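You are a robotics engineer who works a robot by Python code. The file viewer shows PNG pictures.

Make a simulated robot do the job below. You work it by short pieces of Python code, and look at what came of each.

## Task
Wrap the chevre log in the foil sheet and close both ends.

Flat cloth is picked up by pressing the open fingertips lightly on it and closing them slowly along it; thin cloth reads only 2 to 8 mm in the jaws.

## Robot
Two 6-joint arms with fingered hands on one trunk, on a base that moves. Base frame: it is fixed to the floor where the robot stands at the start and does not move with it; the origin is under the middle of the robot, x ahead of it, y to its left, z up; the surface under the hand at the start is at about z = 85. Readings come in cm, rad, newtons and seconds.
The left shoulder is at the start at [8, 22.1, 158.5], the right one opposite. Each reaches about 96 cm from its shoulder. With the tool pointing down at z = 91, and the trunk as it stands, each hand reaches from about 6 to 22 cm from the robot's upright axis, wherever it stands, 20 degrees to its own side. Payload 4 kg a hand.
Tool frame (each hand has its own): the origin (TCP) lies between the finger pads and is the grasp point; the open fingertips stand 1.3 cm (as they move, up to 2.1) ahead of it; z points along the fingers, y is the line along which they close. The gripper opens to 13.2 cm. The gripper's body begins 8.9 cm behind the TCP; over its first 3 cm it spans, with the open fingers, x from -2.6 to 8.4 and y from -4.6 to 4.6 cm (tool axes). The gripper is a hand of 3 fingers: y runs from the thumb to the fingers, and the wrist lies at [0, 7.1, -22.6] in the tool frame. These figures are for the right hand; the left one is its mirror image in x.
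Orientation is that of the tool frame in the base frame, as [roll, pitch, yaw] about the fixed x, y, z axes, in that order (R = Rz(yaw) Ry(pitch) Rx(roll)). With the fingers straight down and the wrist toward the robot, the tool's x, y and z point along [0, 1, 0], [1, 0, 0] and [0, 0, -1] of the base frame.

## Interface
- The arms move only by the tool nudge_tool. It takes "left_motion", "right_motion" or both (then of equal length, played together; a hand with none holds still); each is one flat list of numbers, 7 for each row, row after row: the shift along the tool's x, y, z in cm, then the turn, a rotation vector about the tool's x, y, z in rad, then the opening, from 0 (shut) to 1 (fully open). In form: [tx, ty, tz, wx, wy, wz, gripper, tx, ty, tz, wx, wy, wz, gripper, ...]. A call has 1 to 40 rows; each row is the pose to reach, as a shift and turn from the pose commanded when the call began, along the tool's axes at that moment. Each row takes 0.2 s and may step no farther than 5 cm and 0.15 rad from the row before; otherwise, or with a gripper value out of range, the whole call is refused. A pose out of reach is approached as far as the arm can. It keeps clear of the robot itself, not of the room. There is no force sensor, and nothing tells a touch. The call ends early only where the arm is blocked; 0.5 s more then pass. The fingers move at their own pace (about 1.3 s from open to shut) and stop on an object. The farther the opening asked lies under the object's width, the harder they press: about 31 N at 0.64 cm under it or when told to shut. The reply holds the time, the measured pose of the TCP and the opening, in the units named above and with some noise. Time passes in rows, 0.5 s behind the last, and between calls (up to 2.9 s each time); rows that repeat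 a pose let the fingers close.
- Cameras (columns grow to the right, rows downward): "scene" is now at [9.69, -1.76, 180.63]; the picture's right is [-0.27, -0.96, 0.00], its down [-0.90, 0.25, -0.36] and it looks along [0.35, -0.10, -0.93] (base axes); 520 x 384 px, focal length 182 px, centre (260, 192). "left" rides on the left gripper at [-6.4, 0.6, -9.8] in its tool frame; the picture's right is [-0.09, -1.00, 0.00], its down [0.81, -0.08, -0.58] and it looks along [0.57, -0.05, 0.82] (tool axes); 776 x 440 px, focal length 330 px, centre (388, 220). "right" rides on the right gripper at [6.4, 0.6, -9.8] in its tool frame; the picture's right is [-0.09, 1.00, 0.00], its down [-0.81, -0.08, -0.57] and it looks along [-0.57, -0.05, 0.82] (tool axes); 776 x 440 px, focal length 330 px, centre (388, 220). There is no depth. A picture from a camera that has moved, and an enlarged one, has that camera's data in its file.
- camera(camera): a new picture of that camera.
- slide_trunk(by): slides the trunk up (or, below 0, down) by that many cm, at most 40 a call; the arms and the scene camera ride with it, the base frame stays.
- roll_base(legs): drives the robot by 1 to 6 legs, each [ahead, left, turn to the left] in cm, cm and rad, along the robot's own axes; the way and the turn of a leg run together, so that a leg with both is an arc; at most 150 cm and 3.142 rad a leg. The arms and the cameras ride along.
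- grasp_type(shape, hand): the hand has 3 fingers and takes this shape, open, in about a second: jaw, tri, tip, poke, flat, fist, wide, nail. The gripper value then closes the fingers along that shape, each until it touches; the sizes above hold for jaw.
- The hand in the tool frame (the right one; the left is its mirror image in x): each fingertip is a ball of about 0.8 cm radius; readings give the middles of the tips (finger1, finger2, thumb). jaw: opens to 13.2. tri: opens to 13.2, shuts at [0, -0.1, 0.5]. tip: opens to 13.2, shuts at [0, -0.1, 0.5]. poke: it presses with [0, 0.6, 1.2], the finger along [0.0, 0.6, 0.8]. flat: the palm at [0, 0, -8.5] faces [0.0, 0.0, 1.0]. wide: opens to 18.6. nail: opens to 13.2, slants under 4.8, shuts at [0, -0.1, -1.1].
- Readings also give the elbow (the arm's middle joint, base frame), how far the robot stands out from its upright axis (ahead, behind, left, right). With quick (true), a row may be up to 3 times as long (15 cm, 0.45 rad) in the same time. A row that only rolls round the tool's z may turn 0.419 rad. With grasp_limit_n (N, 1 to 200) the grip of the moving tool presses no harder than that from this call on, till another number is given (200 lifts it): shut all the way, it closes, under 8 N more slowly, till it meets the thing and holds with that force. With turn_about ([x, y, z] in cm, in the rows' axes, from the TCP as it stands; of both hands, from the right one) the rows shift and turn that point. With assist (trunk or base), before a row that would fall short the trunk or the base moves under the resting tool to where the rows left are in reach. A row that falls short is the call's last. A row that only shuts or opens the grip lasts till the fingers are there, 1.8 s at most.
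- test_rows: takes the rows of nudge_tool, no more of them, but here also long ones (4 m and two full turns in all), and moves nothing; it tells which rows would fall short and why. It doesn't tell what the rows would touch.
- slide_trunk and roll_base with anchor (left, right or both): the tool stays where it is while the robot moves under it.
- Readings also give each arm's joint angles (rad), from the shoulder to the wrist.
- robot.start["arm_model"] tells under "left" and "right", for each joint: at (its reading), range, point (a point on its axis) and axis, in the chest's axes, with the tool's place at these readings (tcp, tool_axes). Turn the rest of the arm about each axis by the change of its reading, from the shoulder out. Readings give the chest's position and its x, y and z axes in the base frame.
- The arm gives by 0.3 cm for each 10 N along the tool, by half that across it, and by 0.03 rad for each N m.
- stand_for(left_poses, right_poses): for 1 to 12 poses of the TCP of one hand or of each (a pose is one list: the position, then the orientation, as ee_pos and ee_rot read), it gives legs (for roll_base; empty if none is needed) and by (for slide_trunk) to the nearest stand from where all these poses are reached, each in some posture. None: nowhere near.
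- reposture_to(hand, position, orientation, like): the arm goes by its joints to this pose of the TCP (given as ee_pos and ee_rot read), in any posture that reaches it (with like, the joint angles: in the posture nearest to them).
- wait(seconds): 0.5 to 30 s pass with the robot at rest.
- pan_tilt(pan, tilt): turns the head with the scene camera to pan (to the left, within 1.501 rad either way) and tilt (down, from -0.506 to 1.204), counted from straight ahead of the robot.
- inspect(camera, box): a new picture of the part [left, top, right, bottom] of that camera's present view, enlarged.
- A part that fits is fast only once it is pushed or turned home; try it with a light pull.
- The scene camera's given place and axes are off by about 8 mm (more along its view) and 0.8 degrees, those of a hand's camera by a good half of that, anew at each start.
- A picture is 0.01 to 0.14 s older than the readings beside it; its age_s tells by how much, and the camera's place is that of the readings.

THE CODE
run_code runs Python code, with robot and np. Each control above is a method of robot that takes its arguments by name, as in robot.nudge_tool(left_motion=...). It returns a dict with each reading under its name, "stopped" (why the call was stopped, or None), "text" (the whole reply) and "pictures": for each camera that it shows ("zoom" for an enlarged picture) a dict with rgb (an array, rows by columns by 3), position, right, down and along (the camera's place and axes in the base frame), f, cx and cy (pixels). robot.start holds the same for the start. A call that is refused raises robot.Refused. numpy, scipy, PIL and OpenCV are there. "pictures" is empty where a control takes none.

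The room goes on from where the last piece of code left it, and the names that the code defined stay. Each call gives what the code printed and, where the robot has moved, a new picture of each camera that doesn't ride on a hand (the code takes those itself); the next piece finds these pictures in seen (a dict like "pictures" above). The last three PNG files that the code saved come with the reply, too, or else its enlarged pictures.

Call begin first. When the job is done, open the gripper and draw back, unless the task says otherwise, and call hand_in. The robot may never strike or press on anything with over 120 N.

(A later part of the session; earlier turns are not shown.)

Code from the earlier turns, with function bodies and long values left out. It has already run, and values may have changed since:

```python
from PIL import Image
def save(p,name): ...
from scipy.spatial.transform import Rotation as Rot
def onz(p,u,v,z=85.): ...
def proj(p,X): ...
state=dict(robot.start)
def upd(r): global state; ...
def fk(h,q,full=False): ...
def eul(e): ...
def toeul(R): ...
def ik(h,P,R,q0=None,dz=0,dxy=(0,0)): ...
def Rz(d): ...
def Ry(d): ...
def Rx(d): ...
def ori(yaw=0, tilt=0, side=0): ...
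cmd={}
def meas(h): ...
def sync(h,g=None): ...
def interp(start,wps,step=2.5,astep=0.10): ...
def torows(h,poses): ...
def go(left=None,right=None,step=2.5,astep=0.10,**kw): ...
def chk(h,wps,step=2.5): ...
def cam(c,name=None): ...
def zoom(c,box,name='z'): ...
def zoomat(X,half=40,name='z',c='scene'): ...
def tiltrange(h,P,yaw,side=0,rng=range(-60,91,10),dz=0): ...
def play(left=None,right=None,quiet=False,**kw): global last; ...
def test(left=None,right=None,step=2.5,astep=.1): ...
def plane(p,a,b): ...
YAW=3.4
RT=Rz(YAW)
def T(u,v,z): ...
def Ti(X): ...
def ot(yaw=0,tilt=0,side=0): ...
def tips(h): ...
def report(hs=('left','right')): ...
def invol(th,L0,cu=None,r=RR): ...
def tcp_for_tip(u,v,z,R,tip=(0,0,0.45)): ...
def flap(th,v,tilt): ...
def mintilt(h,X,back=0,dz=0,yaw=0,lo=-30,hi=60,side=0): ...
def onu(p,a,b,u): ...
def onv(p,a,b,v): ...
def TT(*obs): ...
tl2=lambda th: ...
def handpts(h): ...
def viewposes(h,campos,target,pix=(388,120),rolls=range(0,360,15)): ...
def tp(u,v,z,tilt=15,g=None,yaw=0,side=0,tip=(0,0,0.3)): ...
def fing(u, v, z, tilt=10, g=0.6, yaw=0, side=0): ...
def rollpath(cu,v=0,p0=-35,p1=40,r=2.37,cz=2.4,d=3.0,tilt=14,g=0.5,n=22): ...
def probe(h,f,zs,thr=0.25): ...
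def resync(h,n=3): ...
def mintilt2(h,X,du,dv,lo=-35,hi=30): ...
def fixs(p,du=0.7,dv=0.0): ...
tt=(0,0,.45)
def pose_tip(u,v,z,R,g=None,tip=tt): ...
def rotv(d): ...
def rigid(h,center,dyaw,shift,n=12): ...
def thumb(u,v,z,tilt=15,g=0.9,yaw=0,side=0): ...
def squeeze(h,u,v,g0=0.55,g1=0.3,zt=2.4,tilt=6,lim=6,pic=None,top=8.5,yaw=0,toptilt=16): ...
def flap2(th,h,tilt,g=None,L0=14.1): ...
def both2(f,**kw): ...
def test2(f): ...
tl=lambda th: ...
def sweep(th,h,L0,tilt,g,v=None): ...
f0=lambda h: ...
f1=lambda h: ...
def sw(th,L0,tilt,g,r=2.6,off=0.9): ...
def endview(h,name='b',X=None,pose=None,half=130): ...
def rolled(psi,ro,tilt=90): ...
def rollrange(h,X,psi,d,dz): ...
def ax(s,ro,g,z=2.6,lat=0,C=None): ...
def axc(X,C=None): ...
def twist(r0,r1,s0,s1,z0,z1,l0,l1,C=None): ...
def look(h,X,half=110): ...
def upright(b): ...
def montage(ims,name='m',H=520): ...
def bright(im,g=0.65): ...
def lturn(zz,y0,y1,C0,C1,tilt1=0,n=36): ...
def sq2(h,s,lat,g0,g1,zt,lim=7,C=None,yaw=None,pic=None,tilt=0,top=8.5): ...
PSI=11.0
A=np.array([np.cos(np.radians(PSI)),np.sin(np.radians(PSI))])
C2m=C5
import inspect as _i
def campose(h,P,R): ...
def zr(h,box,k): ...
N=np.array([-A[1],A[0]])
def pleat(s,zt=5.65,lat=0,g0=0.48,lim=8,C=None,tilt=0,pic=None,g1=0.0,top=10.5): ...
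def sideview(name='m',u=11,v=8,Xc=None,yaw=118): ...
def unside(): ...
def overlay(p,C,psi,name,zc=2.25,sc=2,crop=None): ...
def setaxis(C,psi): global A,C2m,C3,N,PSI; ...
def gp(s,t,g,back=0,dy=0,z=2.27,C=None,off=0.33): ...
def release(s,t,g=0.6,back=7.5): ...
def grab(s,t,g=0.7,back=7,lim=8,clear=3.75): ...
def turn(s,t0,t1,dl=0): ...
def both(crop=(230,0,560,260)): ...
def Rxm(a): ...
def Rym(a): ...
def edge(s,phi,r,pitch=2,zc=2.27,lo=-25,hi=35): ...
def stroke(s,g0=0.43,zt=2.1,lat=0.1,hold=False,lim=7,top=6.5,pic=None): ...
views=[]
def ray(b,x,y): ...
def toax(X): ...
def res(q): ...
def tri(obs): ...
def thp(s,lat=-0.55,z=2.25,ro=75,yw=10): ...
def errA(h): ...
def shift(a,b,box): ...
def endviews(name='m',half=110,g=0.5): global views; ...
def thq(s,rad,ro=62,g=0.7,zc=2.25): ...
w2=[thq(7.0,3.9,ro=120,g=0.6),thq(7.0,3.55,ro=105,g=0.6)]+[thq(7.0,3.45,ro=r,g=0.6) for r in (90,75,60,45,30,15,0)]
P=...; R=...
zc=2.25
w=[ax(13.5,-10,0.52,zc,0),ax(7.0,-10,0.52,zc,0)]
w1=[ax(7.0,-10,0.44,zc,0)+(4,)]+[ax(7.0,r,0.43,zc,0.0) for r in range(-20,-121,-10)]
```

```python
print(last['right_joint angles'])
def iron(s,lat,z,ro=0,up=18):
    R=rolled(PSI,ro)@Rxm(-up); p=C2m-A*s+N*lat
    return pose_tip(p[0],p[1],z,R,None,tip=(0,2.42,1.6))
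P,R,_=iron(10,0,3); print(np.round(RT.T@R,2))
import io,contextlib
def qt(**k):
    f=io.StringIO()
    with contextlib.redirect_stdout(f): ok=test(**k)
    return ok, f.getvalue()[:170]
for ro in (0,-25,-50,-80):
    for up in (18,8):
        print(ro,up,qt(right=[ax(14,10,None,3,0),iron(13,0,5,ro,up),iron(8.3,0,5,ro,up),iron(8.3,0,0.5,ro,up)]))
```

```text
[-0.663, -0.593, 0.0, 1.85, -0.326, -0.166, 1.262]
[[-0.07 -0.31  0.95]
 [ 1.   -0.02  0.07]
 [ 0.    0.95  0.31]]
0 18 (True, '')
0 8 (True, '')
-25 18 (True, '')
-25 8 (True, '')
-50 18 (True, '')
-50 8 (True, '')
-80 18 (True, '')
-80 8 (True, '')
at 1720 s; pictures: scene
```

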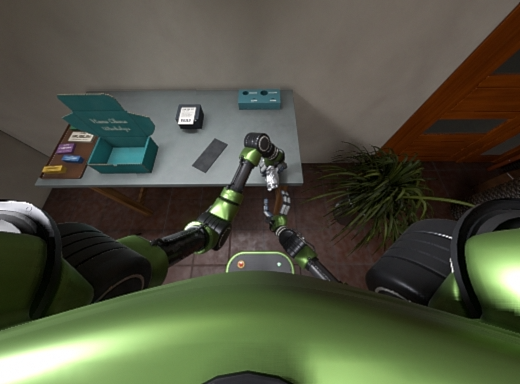

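```python
go(right=[ax(15,10,0.9,3,0)],quiet=True)
r=upd(robot.grasp_type(shape='flat',hand='right')); cmd['right'][2]=1.0
w=[iron(13,1.0,4.6),iron(9.6,1.0,4.6)]; assert test(right=w); go(right=w,step=1.2); print(last['right_fingertips'])
cam('right','r0')
for s in np.arange(9.2,8.0,-0.15):
    go(right=[iron(s,1.0,4.4)+(1,)],quiet=True)
    print(round(s,2),errA('right'),errA('left'),np.round(toax(tips('right')[1]),2),last['right_fingertips'][1])
    if errA('left')>0.13 or errA('right')<-0.22: break
cam('right','r'); cam('left','l')
```

```text
right: T=[-5.01 -4.19  1.68] err=[ 0.01 -0.11 -0.12] aerr=[ 0.1   0.14 -0.05] gap=0.0 tips=[[-4.27, -2.97, 4.23], [-4.14, -5.46, 4.41], [-5.26, -4.22, 3.62]]
[[1.17, 2.17, 1.56], [-1.32, 2.36, 1.58], [-0.01, 1.93, 0.35]]
9.2 0.0 -0.01 [ 9.13 -0.29  4.1 ] [-1.22, 2.17, 1.58]
9.05 0.08 -0.01 [ 8.91 -0.12  4.2 ] [-1.22, 2.17, 1.58]
8.9 0.02 -0.01 [ 8.82 -0.17  4.26] [-1.22, 2.17, 1.58]
8.75 -0.02 -0.01 [ 8.71 -0.31  4.13] [-1.22, 2.17, 1.58]
8.6 -0.11 0.02 [ 8.61 -0.21  3.69] [-1.2, 1.72, 1.48]
8.45 0.01 0.17 [ 8.27 -0.28  3.54] [-1.18, 1.71, 1.56]
at 1733 s; pictures: scene, r0.png, r.png, l.png
```

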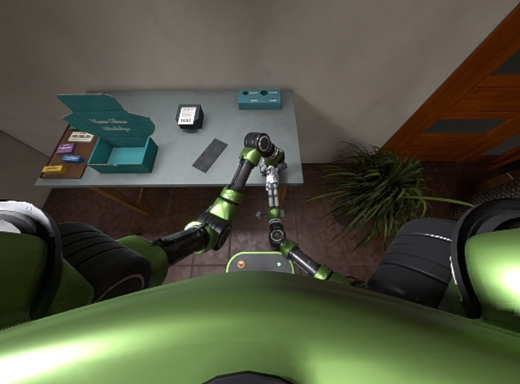

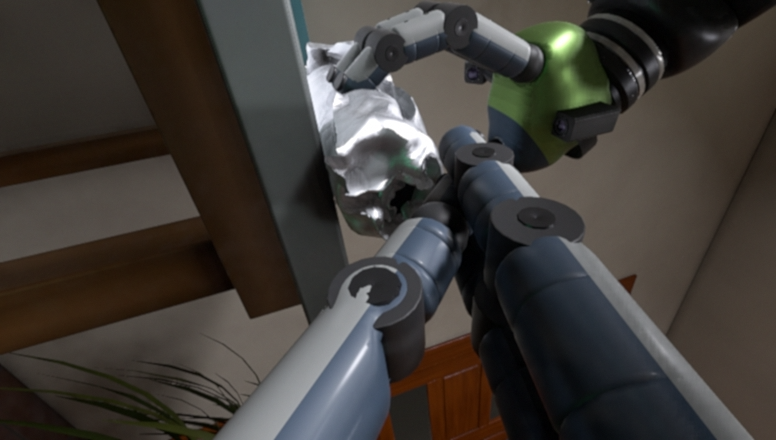

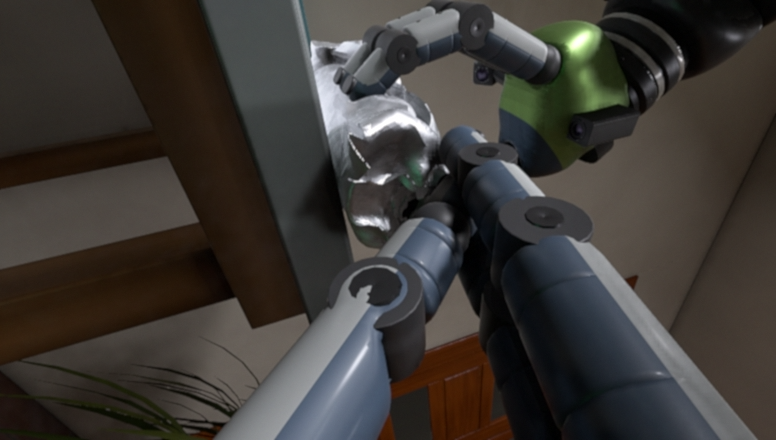

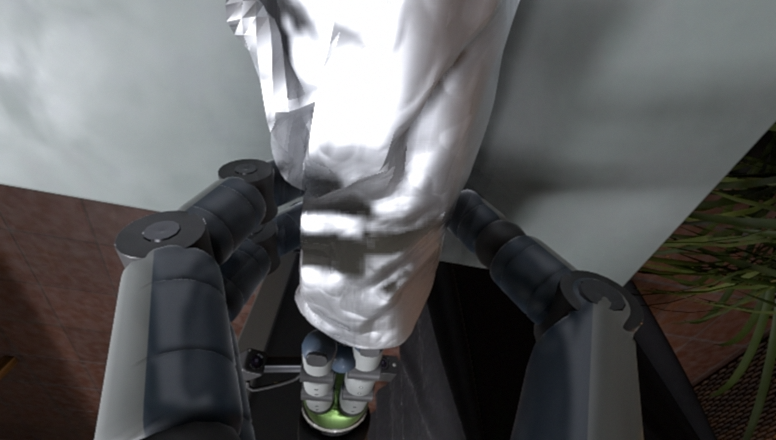

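```python
go(right=[iron(8.62,1.0,4.4)+(1,),iron(8.65,1.0,2.5)],step=0.3); report(['left']); print(np.round(toax(tips('right')[1]),2))
cam('right','r0')
go(right=[iron(9.6,1.0,2.2),iron(13,1.0,2.2)],step=0.6,quiet=True)
def v3(name='m',half=110,g=0.5):
    global views
    Xe=T(*(C2m-A*8.3),2.3); views=[]
    for ro,z,lat,s in ((-75,4.0,0,14),(0,zc,0,13.5),(35,1,0,13.5)):
        w=[ax(s,ro,None,z,lat)]; assert test(right=w); go(right=w,quiet=True); views.append(look('right',Xe,half))
    montage([bright(upright(b),g) for b in views[::-1]],name,560)
r=upd(robot.grasp_type(shape='jaw',hand='right')); cmd['right'][2]=1.0
go(right=[ax(14,0,0.7,zc,0)],quiet=True)
v3()
```

```text
right: T=[-4.21 -3.99 -0.34] err=[-0.14  0.02 -0.04] aerr=[ 0.01 -0.15 -0.11] gap=0.0 tips=[[-3.45, -2.79, 2.02], [-3.15, -5.07, 0.95], [-4.62, -4.01, 1.66]]
left: T=[ 3.9  -4.52  2.89] err=[-0.01 -0.02  0.09] aerr=[ 0.12  0.25 -0.09] gap=4.64 tips=[[4.64, -1.22, 2.36], [2.25, -1.38, 2.45], [4.31, -7.62, 2.5]]
[ 8.58 -0.12  0.95]
at 1750 s; pictures: scene, r0.png, m.png
```

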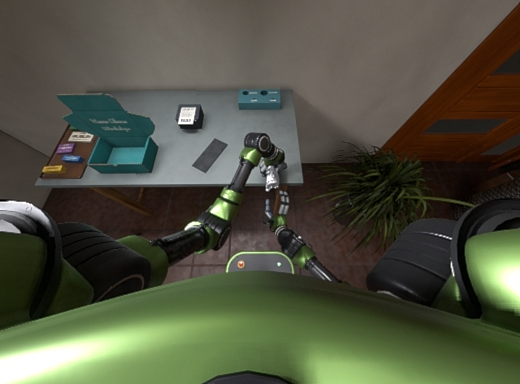

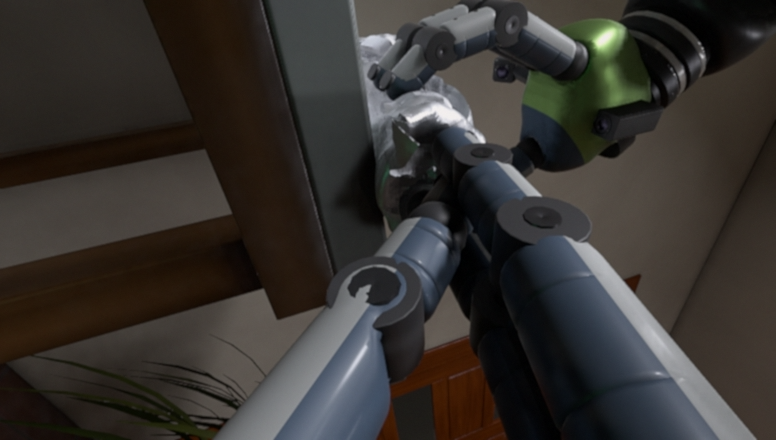

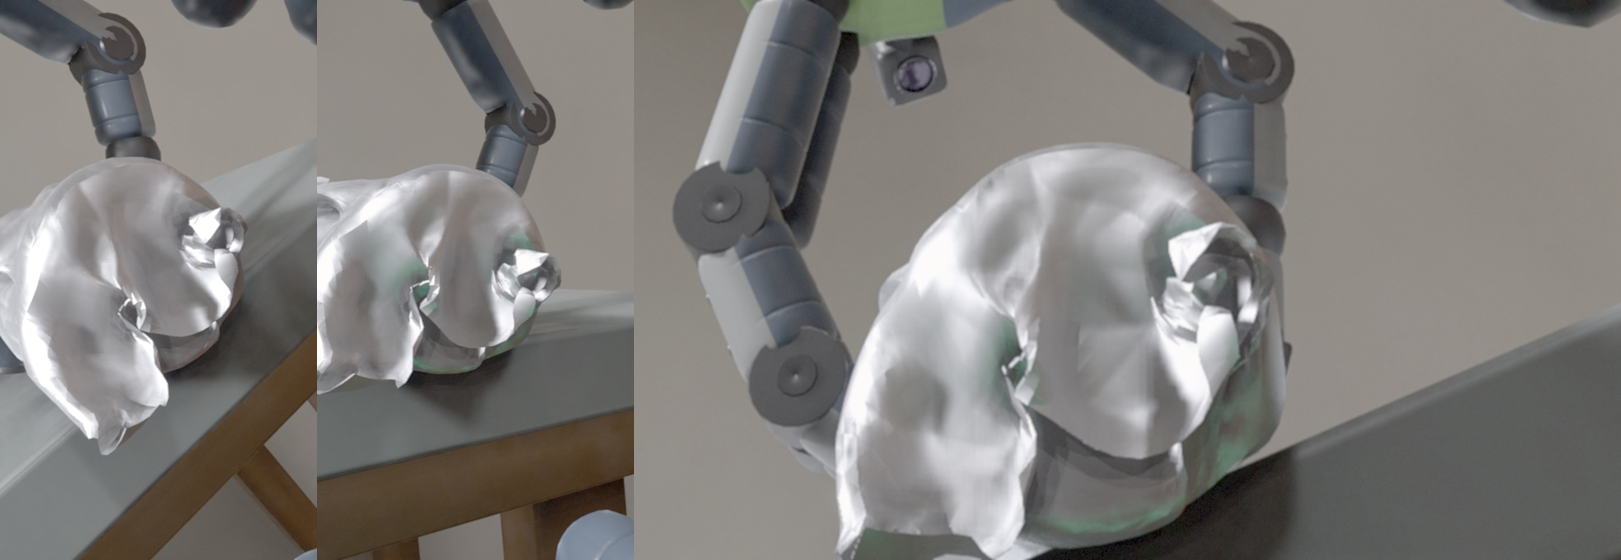

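```python
go(right=[ax(15,-30,0.9,3,1)],quiet=True)
r=upd(robot.grasp_type(shape='flat',hand='right')); cmd['right'][2]=1.0
w=[iron(13,5.2,1.9,-85,15),iron(8.3,5.2,1.9,-85,15)]
w2=[iron(8.3,3.8,1.9,-85,15),iron(8.7,2.8,1.9,-85,15),iron(8.85,1.3,1.9,-85,15)]
assert test(right=w+w2); go(right=w[:1],quiet=True); go(right=w[1:],step=1.0); cam('right','r0')
go(right=w2,step=0.35); report(['left']); cam('right','r1')
go(right=[iron(10,1.3,1.9,-85,15),iron(13.5,1.3,1.9,-85,15)],step=0.6,quiet=True)
r=upd(robot.grasp_type(shape='jaw',hand='right')); cmd['right'][2]=1.0
go(right=[ax(14,-75,0.7,4,0)],quiet=True)
v3()
```

```text
right: T=[-3.88 -2.43  1.81] err=[0.09 0.11 0.15] aerr=[-0.15  0.11  0.07] gap=0.03 tips=[[-3.21, 0.48, 0.89], [-3.14, 0.27, 3.25], [-4.29, -0.39, 2.09]]
right: T=[-4.18 -6.4   1.68] err=[0.07 0.07 0.02] aerr=[-0.15  0.11  0.18] gap=0.03 tips=[[-3.38, -3.89, 0.63], [-3.17, -4.25, 3.03], [-4.52, -4.47, 1.81]]
left: T=[ 3.91 -4.55  2.92] err=[-0.01 -0.05  0.12] aerr=[0.06 0.24 0.08] gap=4.64 tips=[[4.7, -1.25, 2.39], [2.33, -1.53, 2.41], [4.26, -7.69, 2.51]]
at 1776 s; pictures: scene, r0.png, r1.png, m.png
```

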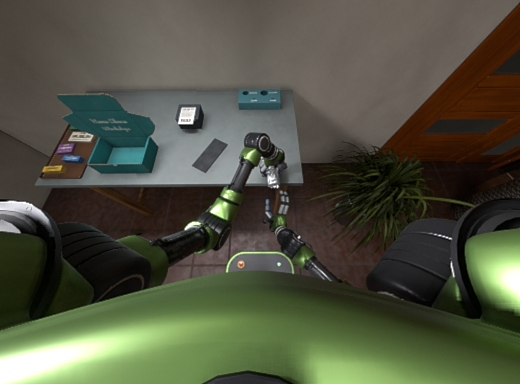

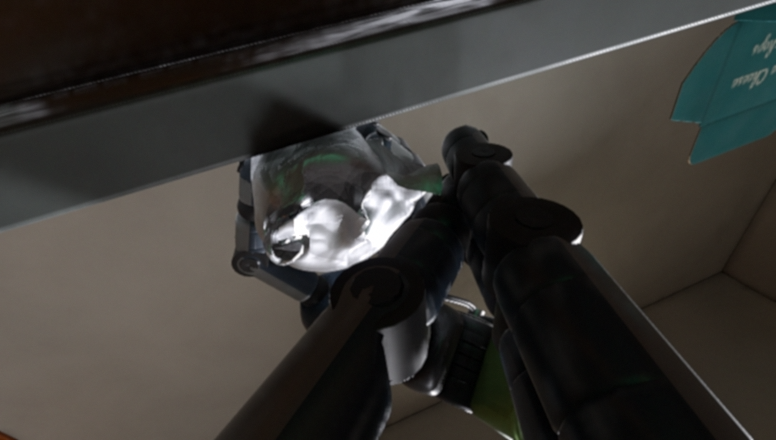

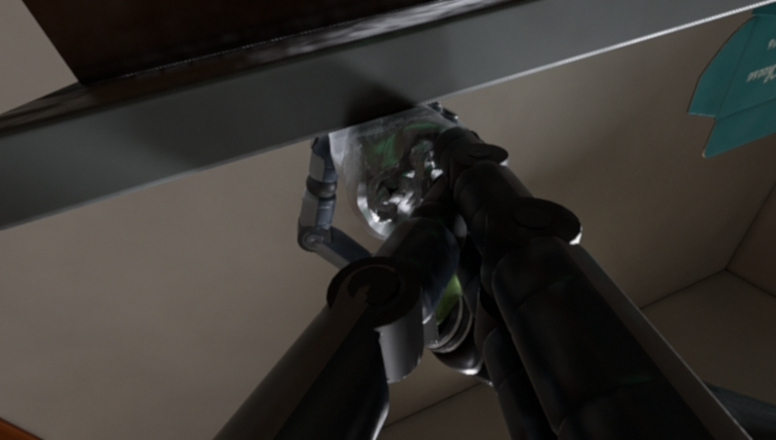

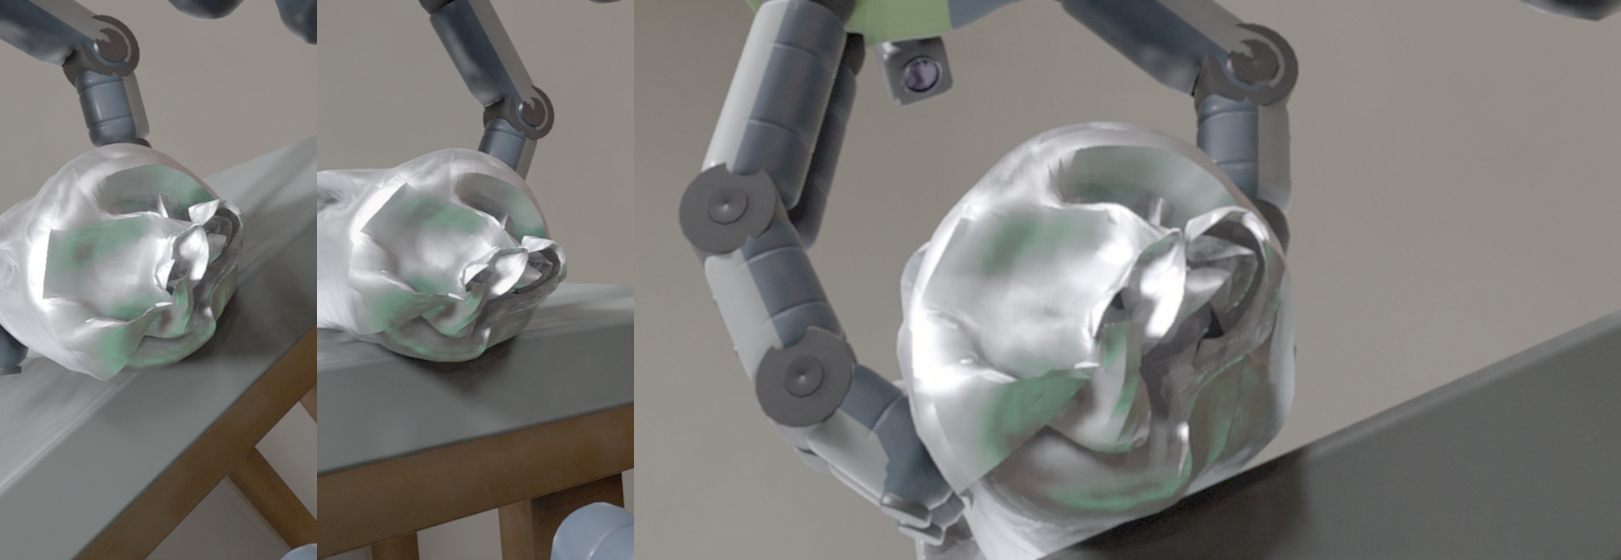

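```python
def aim(ro,dyaw,dpitch,d=13.5,g=0.8):
    # right hand turned about the end's centre so that its camera sees the end from another side
    X=np.array([*(C2m-A*8.0),2.3]); R=Rz(YAW+PSI+dyaw)@Rz(YAW+PSI).T@rolled(PSI,ro)
    n=Rz(YAW+PSI+dyaw)[:,1]; R=Rot.from_rotvec(n*np.radians(dpitch)).as_matrix()@R
    return (T(*X)-R@np.array([0,0,d-7.5]),R,g)
Xe=T(*(C2m-A*8.0),2.3)
ims=[]
for a in [(45,20,0),(90,25,-10),(90,30,15)]:
    w=[aim(*a)]; print(a,campose('right',*w[0][:2]),qt(right=w))
    if qt(right=w)[0]:
        go(right=w,quiet=True); ims.append(bright(look('right',Xe,100)['rgb'],.55))
montage(ims,'m',440)
```

```text
(45, 20, 0) (array([-18.7,  -7.6,   7.2]), array([ 0.9 , -0.  , -0.44])) (True, '')
(90, 25, -10) (array([-16.9, -13.5,   5.9]), array([ 0.77,  0.48, -0.42])) (True, '')
(90, 30, 15) (array([-13.5, -13. ,  12.6]), array([ 0.51,  0.4 , -0.76])) (False, "right hand would fall short: row 3, 4, 5 (row 3: the arm would meet the robot's body; short by 0.6 cm and 0.105 rad; the last pose is in reach with the trunk moved by 5.0")
at 1784 s; pictures: scene, m.png
```

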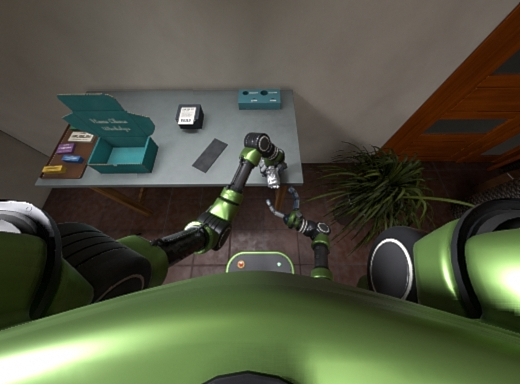

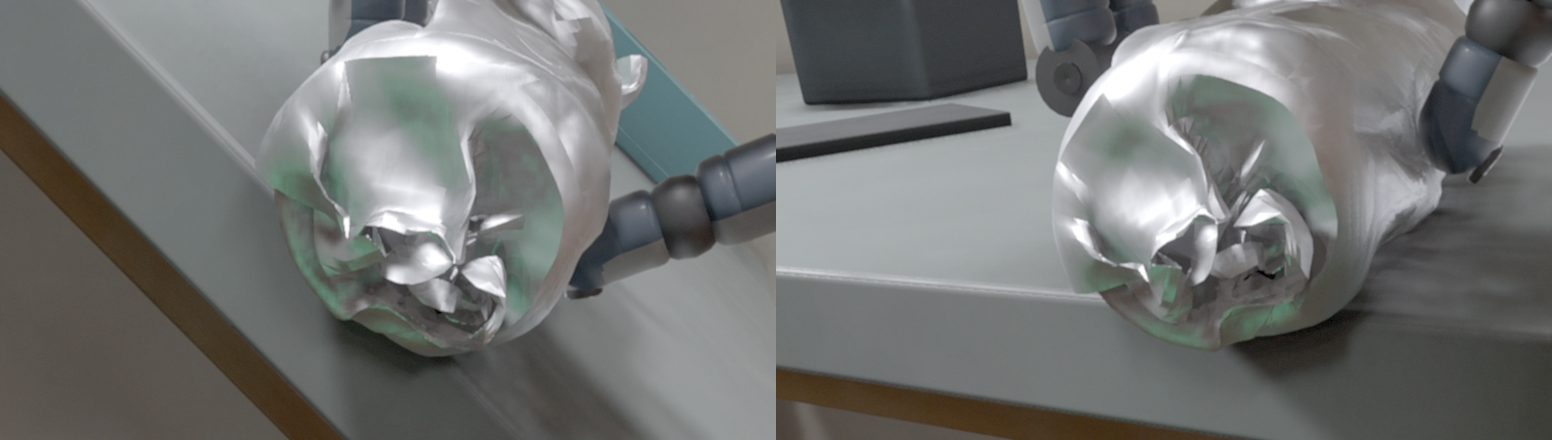

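```python
w=[ax(15,60,0.7,4,-3)]; assert test(right=w); go(right=w,quiet=True)
def lrel(da=0,dn=0,dz=0,g=None):
    P,R,_=cmd['left']; return (P+RT@np.array([*(A*da+N*dn),dz]),R,g)
go(left=[lrel(0,0,0.3)],quiet=True)
go(left=[lrel(6.5,0,0)],step=0.45); go(left=[lrel(0,0,-0.25)],step=0.2)
setaxis(C2m+A*6.5,PSI)
go(left=[(None,None,0.42,3),(None,None,0.6,4)],quiet=True)
go(left=[lrel(0,0,3)],step=0.6,quiet=True); cam('right','r0')
go(left=[lrel(0,0,6)],step=1.2,quiet=True)
w=[gp(-9,0,0.8,7)]; assert test(left=w); go(left=w,quiet=True)
p=robot.camera(camera='left')['pictures']['left']; overlay(p,C2m,PSI,'ol',crop=(170,0,610,440),sc=2); cam('right','r')
```

```text
left: T=[10.34 -4.08  2.97] err=[-0.06 -0.04 -0.13] aerr=[ 0.16  0.37 -0.1 ] gap=4.66 tips=[[11.13, -0.78, 2.44], [8.71, -0.9, 2.5], [10.69, -7.14, 2.65]]
left: T=[10.29 -4.06  2.76] err=[-0.11 -0.01 -0.09] aerr=[ 0.16  0.37 -0.1 ] gap=4.66 tips=[[11.09, -0.75, 2.23], [8.66, -0.88, 2.29], [10.64, -7.12, 2.44]]
at 1801 s; pictures: scene, r0.png, ol.png, r.png
```

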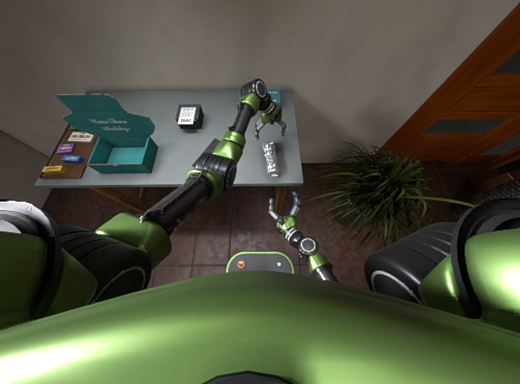

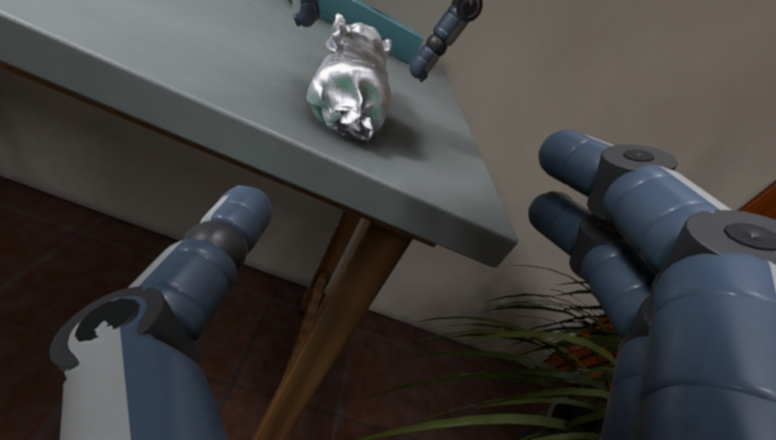

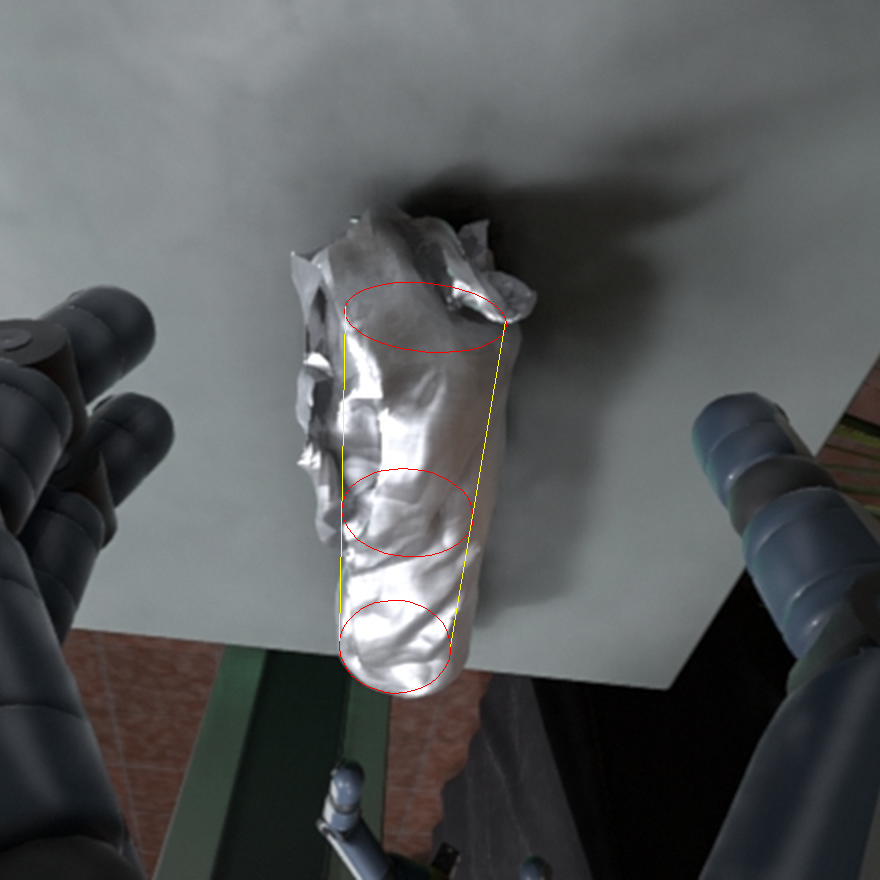

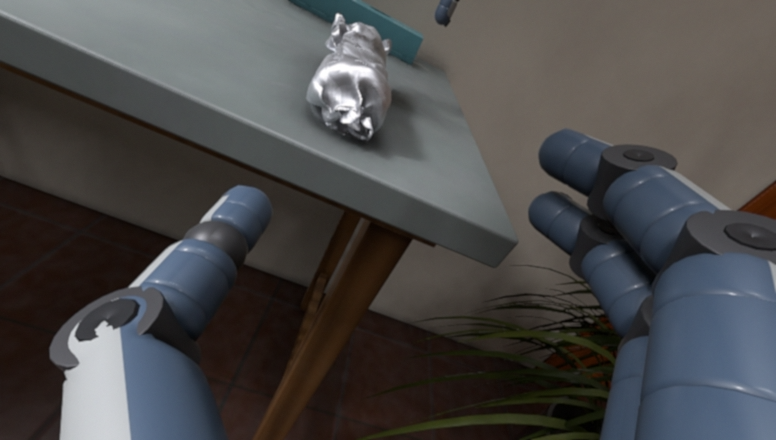

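```python
Xf=T(*(C2m+A*8.3),2.3)
cands={'a':tp(27,-2.5,3.5,0,0.9,yaw=95,tip=tt),'b':tp(26,-2.5,3.0,0,0.9,yaw=95,side=25,tip=tt),'c':tp(26,-2.5,3.0,0,0.9,yaw=95,side=-25,tip=tt),
 'd':tp(26,3,4.0,0,0.7,yaw=125,side=15,tip=tt),'e':tp(25,-8,4.0,0,0.7,yaw=65,tip=tt)}
for k,w in cands.items(): print(k,campose('left',*w[:2]),qt(left=[tp(27,-2.5,10,0,0.9,yaw=95,tip=tt),w]))
```

```text
a (array([33.3, -1.3, 13.8]), array([-0.56, -0.1 , -0.82])) (False, 'left hand would fall short: row 3, 4, 5, 6 (row 3: the arm is stretched; short by 1.2 cm and 0.0 rad; the last pose is in reach with the trunk moved by -15.0 cm; with ass')
b (array([36. , -1. ,  9.6]), array([-0.86, -0.13, -0.5 ])) (False, 'left hand would fall short: row 3, 4, 5, 6, 7, 8 (row 3: the arm is stretched; short by 1.2 cm and 0.0 rad; no clear posture reaches the last pose from here; it does with')
c (array([27.4, -1.8, 15. ]), array([-0.17, -0.06, -0.98])) (False, 'left hand would fall short: row 3 (row 3: the arm is stretched; short by 1.2 cm and 0.0 rad; another posture of the arm reaches the last pose; with assist the robot looks')
d (array([32.9,  8.6, 12.2]), array([-0.6 , -0.48, -0.64])) (False, 'left hand would fall short: row 3, 4, 5, 6, 7, 8, 9 (row 3: the arm is stretched; short by 1.2 cm and 0.0 rad; the last pose is in reach with the trunk moved by -10.0 cm;')
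e (array([ 31.1, -10.2,  14.2]), array([-0.54,  0.2 , -0.82])) (False, 'left hand would fall short: row 3, 4, 5, 6, 7, 8, 9 (row 3: the arm is stretched; short by 1.2 cm and 0.0 rad; no clear posture reaches the last pose from here; it does w')
at 1801 s; pictures: scene
```

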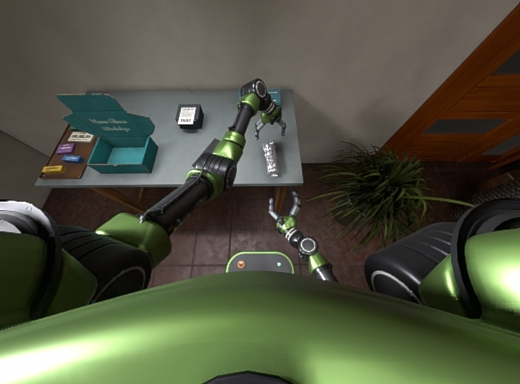

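```python
w=[ax(18,20,0.6,8,-8),tp(-9,-25,14,70,0.5,tip=tt)]
print(qt(right=w)); assert test(right=w); go(right=w)
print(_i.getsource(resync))
r=upd(robot.roll_base(legs=[[9,0,0]])); print(r['stopped'],r['robot x, y, heading'] if 'robot x, y, heading' in r else '')
resync('left',3); resync('right',3); report()
for k,w in cands.items(): print(k,campose('left',*w[:2]),qt(left=[tp(28,-2.5,10,0,0.9,yaw=95,tip=tt),w]))
```

```text
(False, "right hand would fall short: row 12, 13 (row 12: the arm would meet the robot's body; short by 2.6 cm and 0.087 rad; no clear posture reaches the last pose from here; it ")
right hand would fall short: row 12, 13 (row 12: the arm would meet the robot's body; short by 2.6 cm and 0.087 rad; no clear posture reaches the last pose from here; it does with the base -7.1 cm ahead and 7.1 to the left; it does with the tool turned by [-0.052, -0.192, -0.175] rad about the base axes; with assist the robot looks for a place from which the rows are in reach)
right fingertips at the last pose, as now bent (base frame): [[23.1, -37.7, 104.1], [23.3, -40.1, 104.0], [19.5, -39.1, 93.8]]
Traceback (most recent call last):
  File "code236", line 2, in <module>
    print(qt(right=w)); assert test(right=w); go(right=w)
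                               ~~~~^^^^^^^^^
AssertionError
at 1801 s; pictures: scene
```

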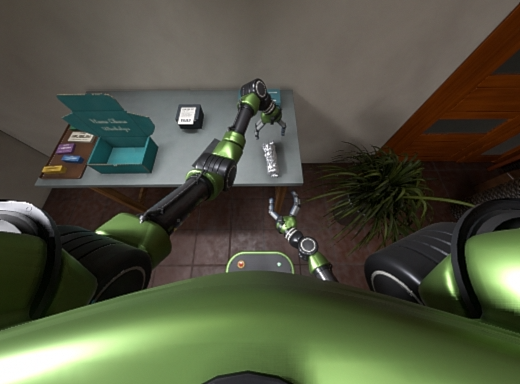

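```python
w=[ax(18,20,0.6,8,-8),tp(-4,-25,14,70,0.5,tip=tt)]
assert test(right=w); go(right=w)
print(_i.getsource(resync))
r=upd(robot.roll_base(legs=[[9,0,0]])); print(r['stopped'])
resync('left',3); resync('right',3); report()
for k,w in cands.items(): print(k,campose('left',*w[:2]),qt(left=[tp(28,-2.5,10,0,0.9,yaw=95,tip=tt),w]))
```

```text
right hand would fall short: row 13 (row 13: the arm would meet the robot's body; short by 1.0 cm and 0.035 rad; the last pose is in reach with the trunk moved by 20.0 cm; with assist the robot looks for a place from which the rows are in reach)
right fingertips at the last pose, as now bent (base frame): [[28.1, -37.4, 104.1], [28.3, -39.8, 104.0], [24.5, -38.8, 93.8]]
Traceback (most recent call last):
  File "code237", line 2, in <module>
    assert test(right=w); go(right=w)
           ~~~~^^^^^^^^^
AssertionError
at 1801 s; pictures: scene
```

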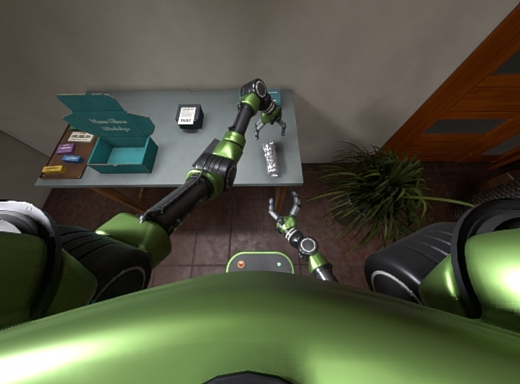

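```python
print(last['right_joint angles']); report(['right'])
opts={'1':[ax(16,20,0.6,10,-6),tp(-3,-18,16,85,0.5,tip=tt)],'2':[ax(16,20,0.6,10,-6),tp(0,-24,14,85,0.5,tip=tt)],'3':[ax(16,0,0.6,6,-3),ax(16,0,0.5,15,-10)],'4':[ax(15,60,0.6,14,-8)]}
for k,w in opts.items(): print(k,qt(right=w))
```

```text
[-0.401, -0.691, 0.0, 1.937, 1.513, -0.286, -0.457]
right: T=[-9.78 -8.66  3.95] err=[ 0.02 -0.23 -0.05] aerr=[0.04 0.07 0.05] gap=9.44 tips=[[-9.01, -12.65, 7.57], [-8.84, -13.92, 5.66], [-9.55, -3.82, 1.17]]
1 (True, '')
2 (True, '')
3 (True, '')
4 (True, '')
at 1801 s; pictures: scene
```

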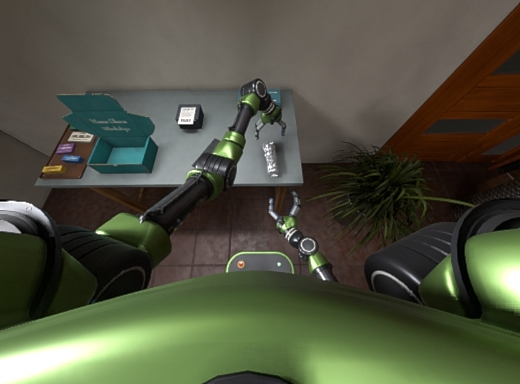

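```python
go(right=opts['2'])
r=upd(robot.roll_base(legs=[[9,0,0]])); print(r['stopped'])
resync('left',3); resync('right',3); report()
for k,w in cands.items(): print(k,campose('left',*w[:2]),qt(left=[tp(28,-2.5,10,0,0.9,yaw=95,tip=tt),w]))
```

```text
right: T=[ -0.43 -24.06  13.91] err=[ 0.02 -0.06 -0.13] aerr=[-0.   -0.06 -0.01] gap=6.61 tips=[[0.39, -22.89, 17.93], [0.46, -25.3, 17.85], [-0.33, -24.01, 9.69]]
None
left: T=[29.78 -3.42  9.97] err=[-0.01 -0.01  0.02] aerr=[ 0. -0. -0.] gap=10.56 tips=[[30.5, 2.68, 9.47], [28.16, 2.48, 9.41], [30.26, -9.56, 9.56]]
right: T=[  8.66 -24.18  14.11] err=[0. 0. 0.] aerr=[-0. -0. -0.] gap=6.61 tips=[[9.49, -23.01, 18.13], [9.55, -25.42, 18.05], [8.75, -24.13, 9.89]]
a (array([33.3, -1.3, 13.8]), array([-0.56, -0.1 , -0.82])) (True, '')
b (array([36. , -1. ,  9.6]), array([-0.86, -0.13, -0.5 ])) (False, 'left hand would fall short: row 5, 6 (row 5: the arm is stretched; short by 1.1 cm and 0.07 rad; the last pose is in reach with the trunk moved by -15.0 cm; with assist t')
c (array([27.4, -1.8, 15. ]), array([-0.17, -0.06, -0.98])) (True, '')
d (array([32.9,  8.6, 12.2]), array([-0.6 , -0.48, -0.64])) (True, '')
e (array([ 31.1, -10.2,  14.2]), array([-0.54,  0.2 , -0.82])) (True, '')
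at 1809 s; pictures: scene
```

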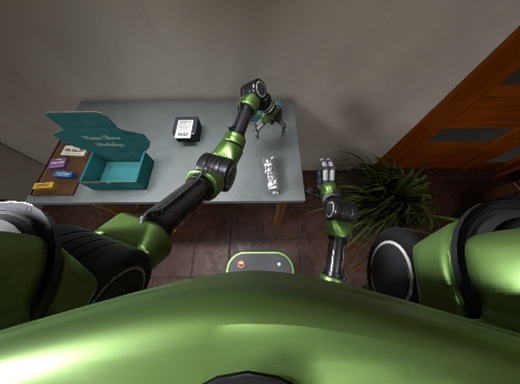

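```python
ims=[]
for w in (tp(26,4,4.0,0,0.7,yaw=128,side=15,tip=tt),tp(26,-2.5,3.0,0,0.9,yaw=95,side=19,tip=tt),tp(25.5,-9,4.0,0,0.7,yaw=62,side=5,tip=tt)):
    ok=qt(left=[w]); print(ok)
    if ok[0]:
        go(left=[w],quiet=True); b=look('left',Xf,105); ims.append(bright(b['rgb'][::-1,::-1],.55))
Image.fromarray(np.hstack(ims[:2]).astype(np.uint8)).save('m.png'); Image.fromarray(ims[-1].astype(np.uint8)).save('m2.png')
zoomat(T(*C2m,2.3),24,'z')
```

```text
(True, '')
(False, 'left hand would fall short: row 6 (row 6: the arm is stretched; short by 1.1 cm and 0.087 rad; the last pose is in reach with the trunk moved by -5.0 cm; with assist the ')
(False, 'left hand would fall short: row 11, 12 (row 11: the arm is stretched; short by 1.1 cm and 0.087 rad; the last pose is in reach with the trunk moved by -5.0 cm; with assis')
at 1811 s; pictures: scene, m.png, m2.png, z.png
```

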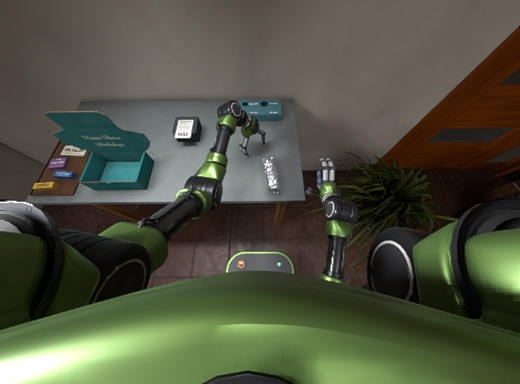

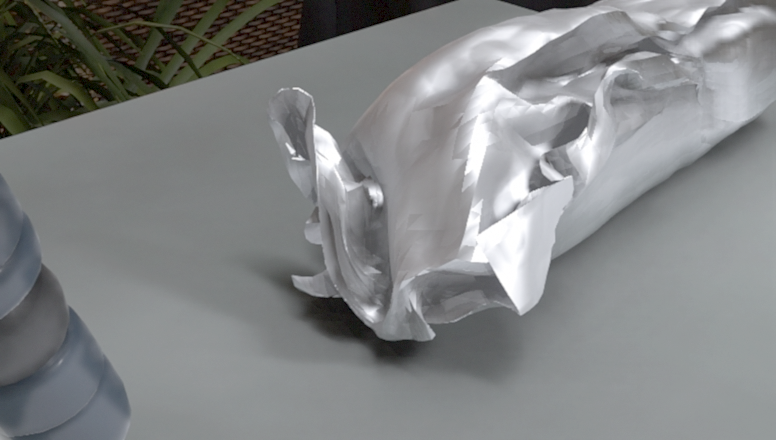

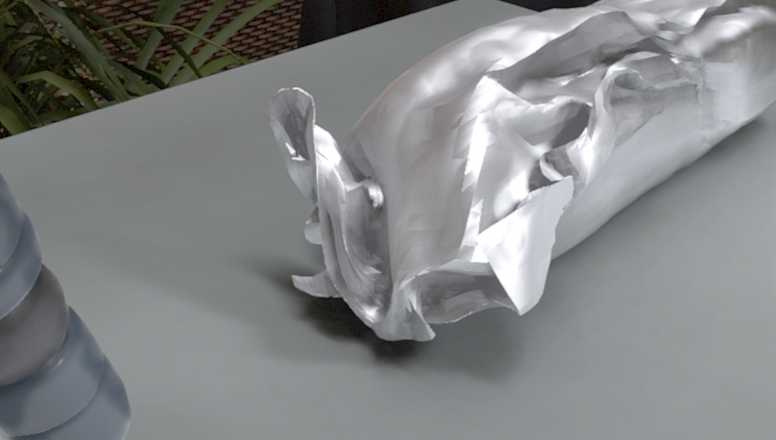

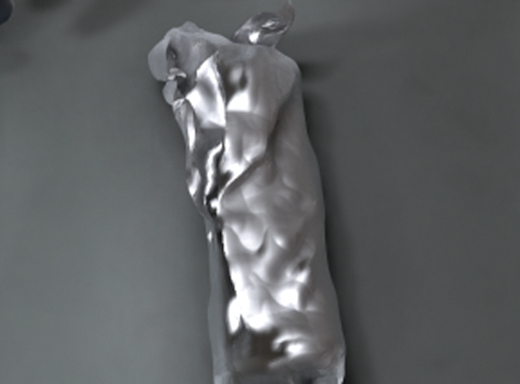

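```python
go(left=[tp(25,2,9,0,0.8,yaw=105,tip=tt)],quiet=True)
r=upd(robot.roll_base(legs=[[4,0,0]])); print(r['stopped']); resync('left',3); resync('right',3); report()
ims=[]
for w in (tp(26,-2.5,3.0,0,0.9,yaw=95,side=22,tip=tt),tp(25.5,-9,4.0,0,0.7,yaw=62,side=5,tip=tt)):
    ok=qt(left=[w]); print(ok)
    if ok[0]:
        go(left=[w],quiet=True); b=look('left',Xf,100); ims.append(bright(b['rgb'][::-1,::-1],.55))
Image.fromarray(np.hstack(ims[:2]).astype(np.uint8)).save('m.png')
```

```text
None
left: T=[29.05  2.03  9.39] err=[ 0.01 -0.   -0.01] aerr=[ 0.08  0.   -0.02] gap=10.71 tips=[[28.61, 8.17, 8.82], [26.35, 7.65, 8.84], [30.63, -3.91, 8.91]]
right: T=[ 12.68 -24.04  14.  ] err=[0. 0. 0.] aerr=[-0. -0.  0.] gap=6.61 tips=[[13.5, -22.88, 18.02], [13.56, -25.29, 17.94], [12.77, -23.99, 9.78]]
(True, '')
(True, '')
at 1821 s; pictures: scene, m.png
```

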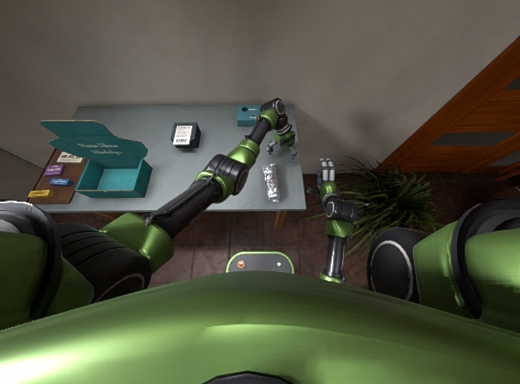

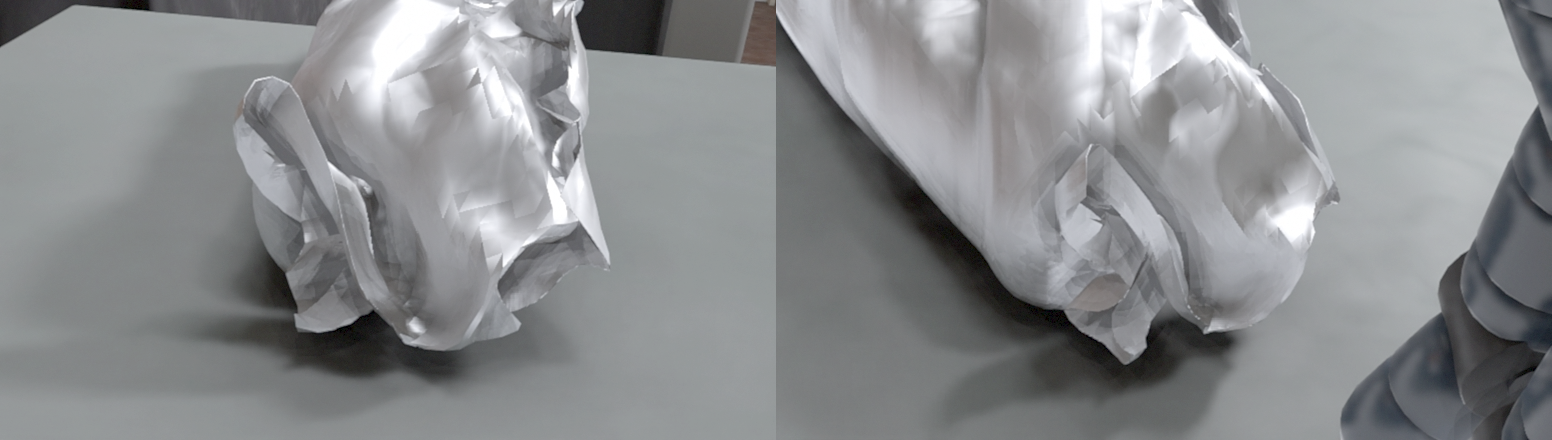

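```python
w=[tp(26,-5,10,0,0.7,yaw=80,tip=tt),tp(18,4,12,0,0.6,yaw=100,tip=tt),tp(16,8,11,-35,0.6,yaw=110,tip=tt),tp(15.5,7,6.5,-62,0.6,yaw=112,tip=tt)]
print(qt(left=w)); assert test(left=w); go(left=w,quiet=True)
p=robot.camera(camera='left')['pictures']['left']; overlay(p,C2m,PSI,'ol',crop=(280,20,500,400),sc=3)
Image.fromarray(np.rot90(np.asarray(Image.open('ol.png')),1)).save('ol.png')
x,y=proj(p,T(*(C2m+A*0.5),2.5))
ims=[zr('left',[int(x-80),int(np.clip(y+dy-80,0,280)),int(x+80),int(np.clip(y+dy-80,0,280)+160)],1) for dy in (-80,80)]
montage([bright(i,.7) for i in ims],'m',760)
```

```text
(True, '')
at 1827 s; pictures: scene, ol.png, m.png
```

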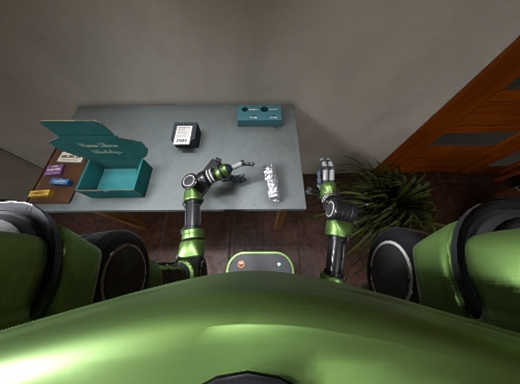

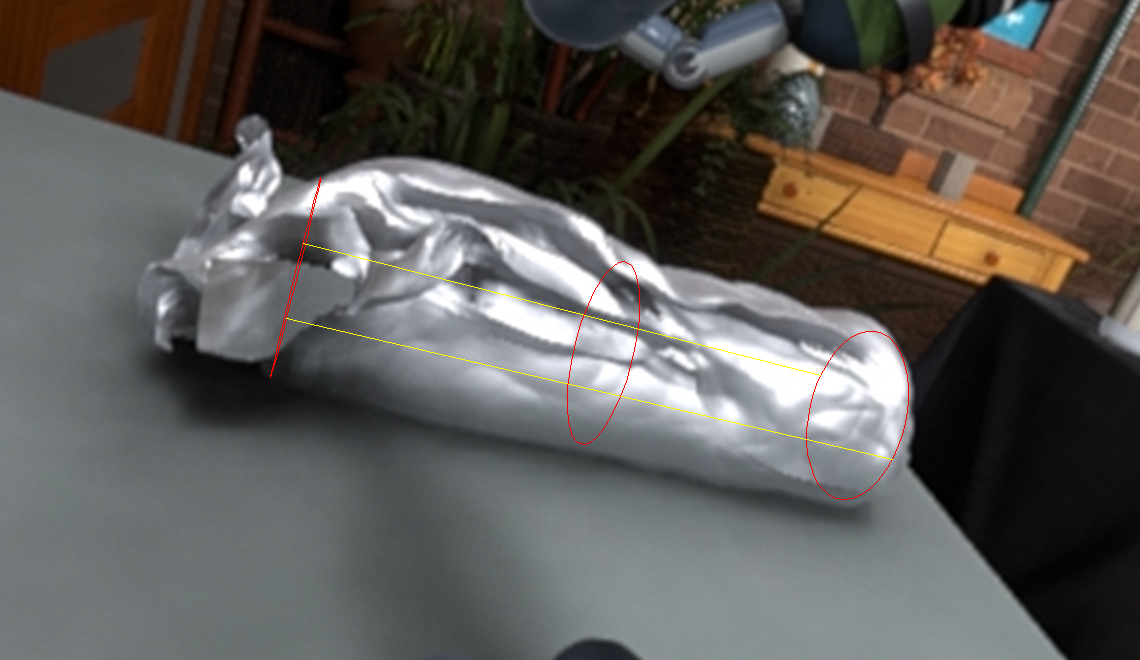

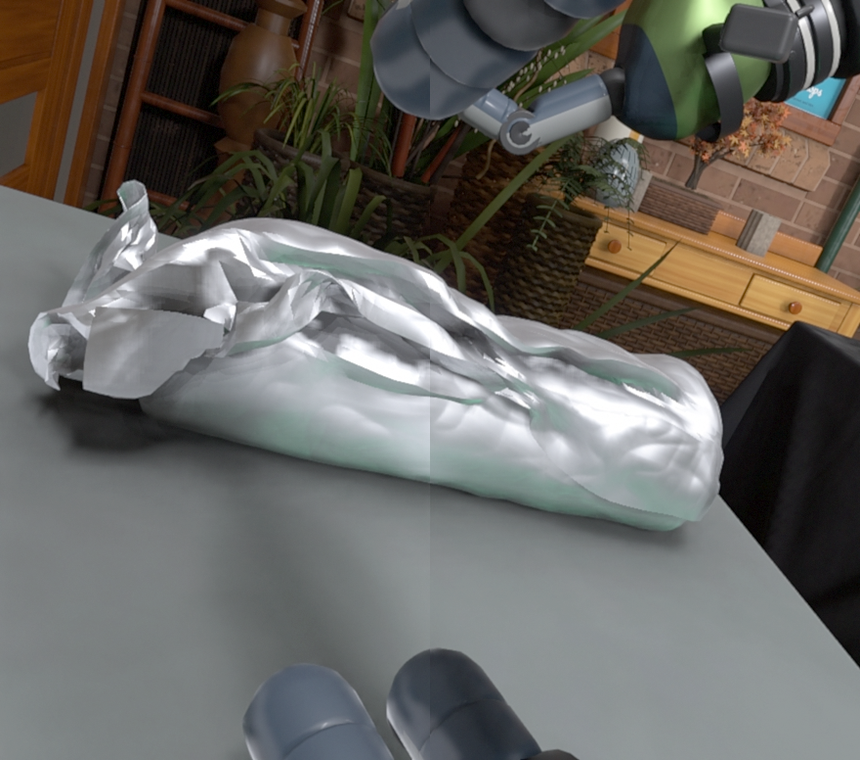

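```python
go(left=[tp(16,8,11,-35,0.6,yaw=110,tip=tt),tp(18,3,12,0,0.7,yaw=100,tip=tt),gp(-7,0,0.8,8)],quiet=True)
p=robot.camera(camera='left')['pictures']['left']; overlay(p,C2m,PSI,'ol',crop=(220,0,560,400),sc=2)
wA=[ax(8,45,0.6,13,-14),edge(0,50,9,12),edge(-6.2,45,5.6,12),edge(-6.2,40,3.7,12)]+[edge(-6.2,f,3.55,12) for f in range(30,-41,-10)]
go(left=[tp(18,12,14,-10,0.7,yaw=105,tip=tt)],quiet=True)
print(qt(right=wA)); print(last['left_elbow'],state['right_joint angles'])
```

```text
(False, "right hand would fall short: row 2, 3, 4, 5, 6, 7, 8, 9, 10, 11, 12, 13, 14, 15, 16, 17, 18 (row 2: the arm would meet the robot's body; short by 1.1 cm and 0.087 rad; an")
[12.91, 9.07, 103.29] [0.197, -0.501, 0.0, 2.307, 0.164, -1.037, -0.227]
at 1833 s; pictures: scene, ol.png
```

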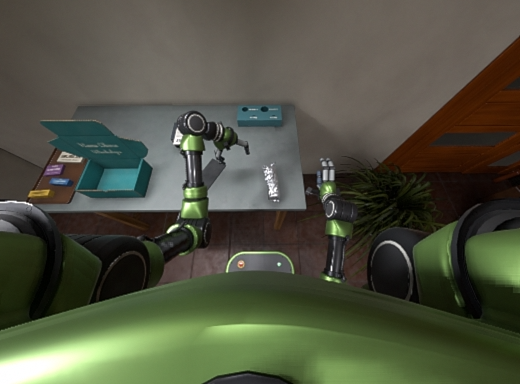

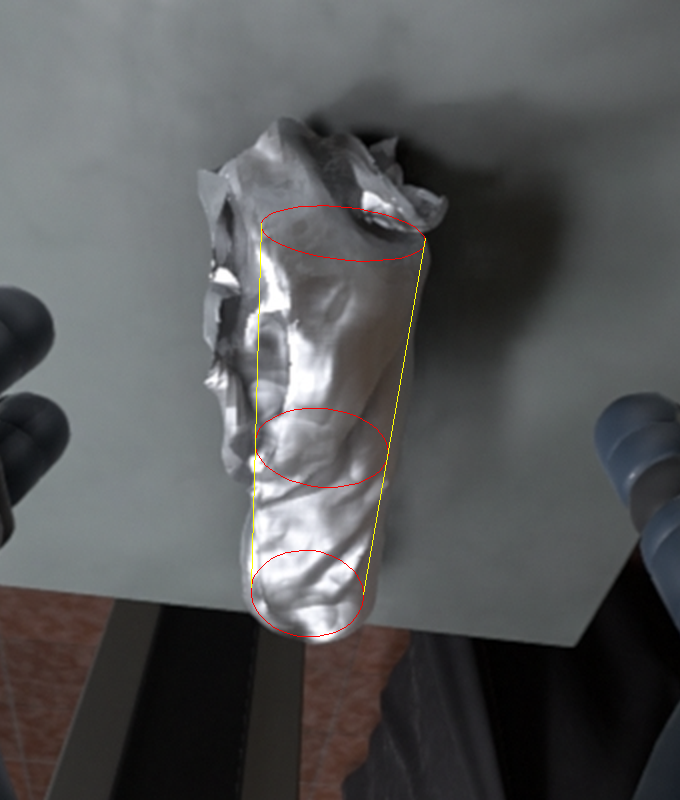

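```python
r=upd(robot.roll_base(legs=[[-11,0,0]])); print(r['stopped']); resync('left',3); resync('right',3); report()
wA=[ax(10,45,0.6,13,-12),edge(0,50,9,12),edge(-6.2,45,5.6,12),edge(-6.2,40,3.7,12)]+[edge(-6.2,f,3.55,12) for f in range(30,-41,-10)]
print(qt(right=wA))
```

```text
None
left: T=[ 7.13 12.1  14.53] err=[-0.01 -0.   -0.  ] aerr=[ 0. -0. -0.] gap=9.36 tips=[[6.97, 17.43, 13.12], [4.66, 16.76, 13.0], [8.57, 6.76, 15.08]]
right: T=[  1.6  -24.19  14.1 ] err=[0. 0. 0.] aerr=[ 0.  0. -0.] gap=6.61 tips=[[2.43, -23.02, 18.12], [2.49, -25.43, 18.04], [1.69, -24.14, 9.88]]
(True, '')
at 1838 s; pictures: scene
```

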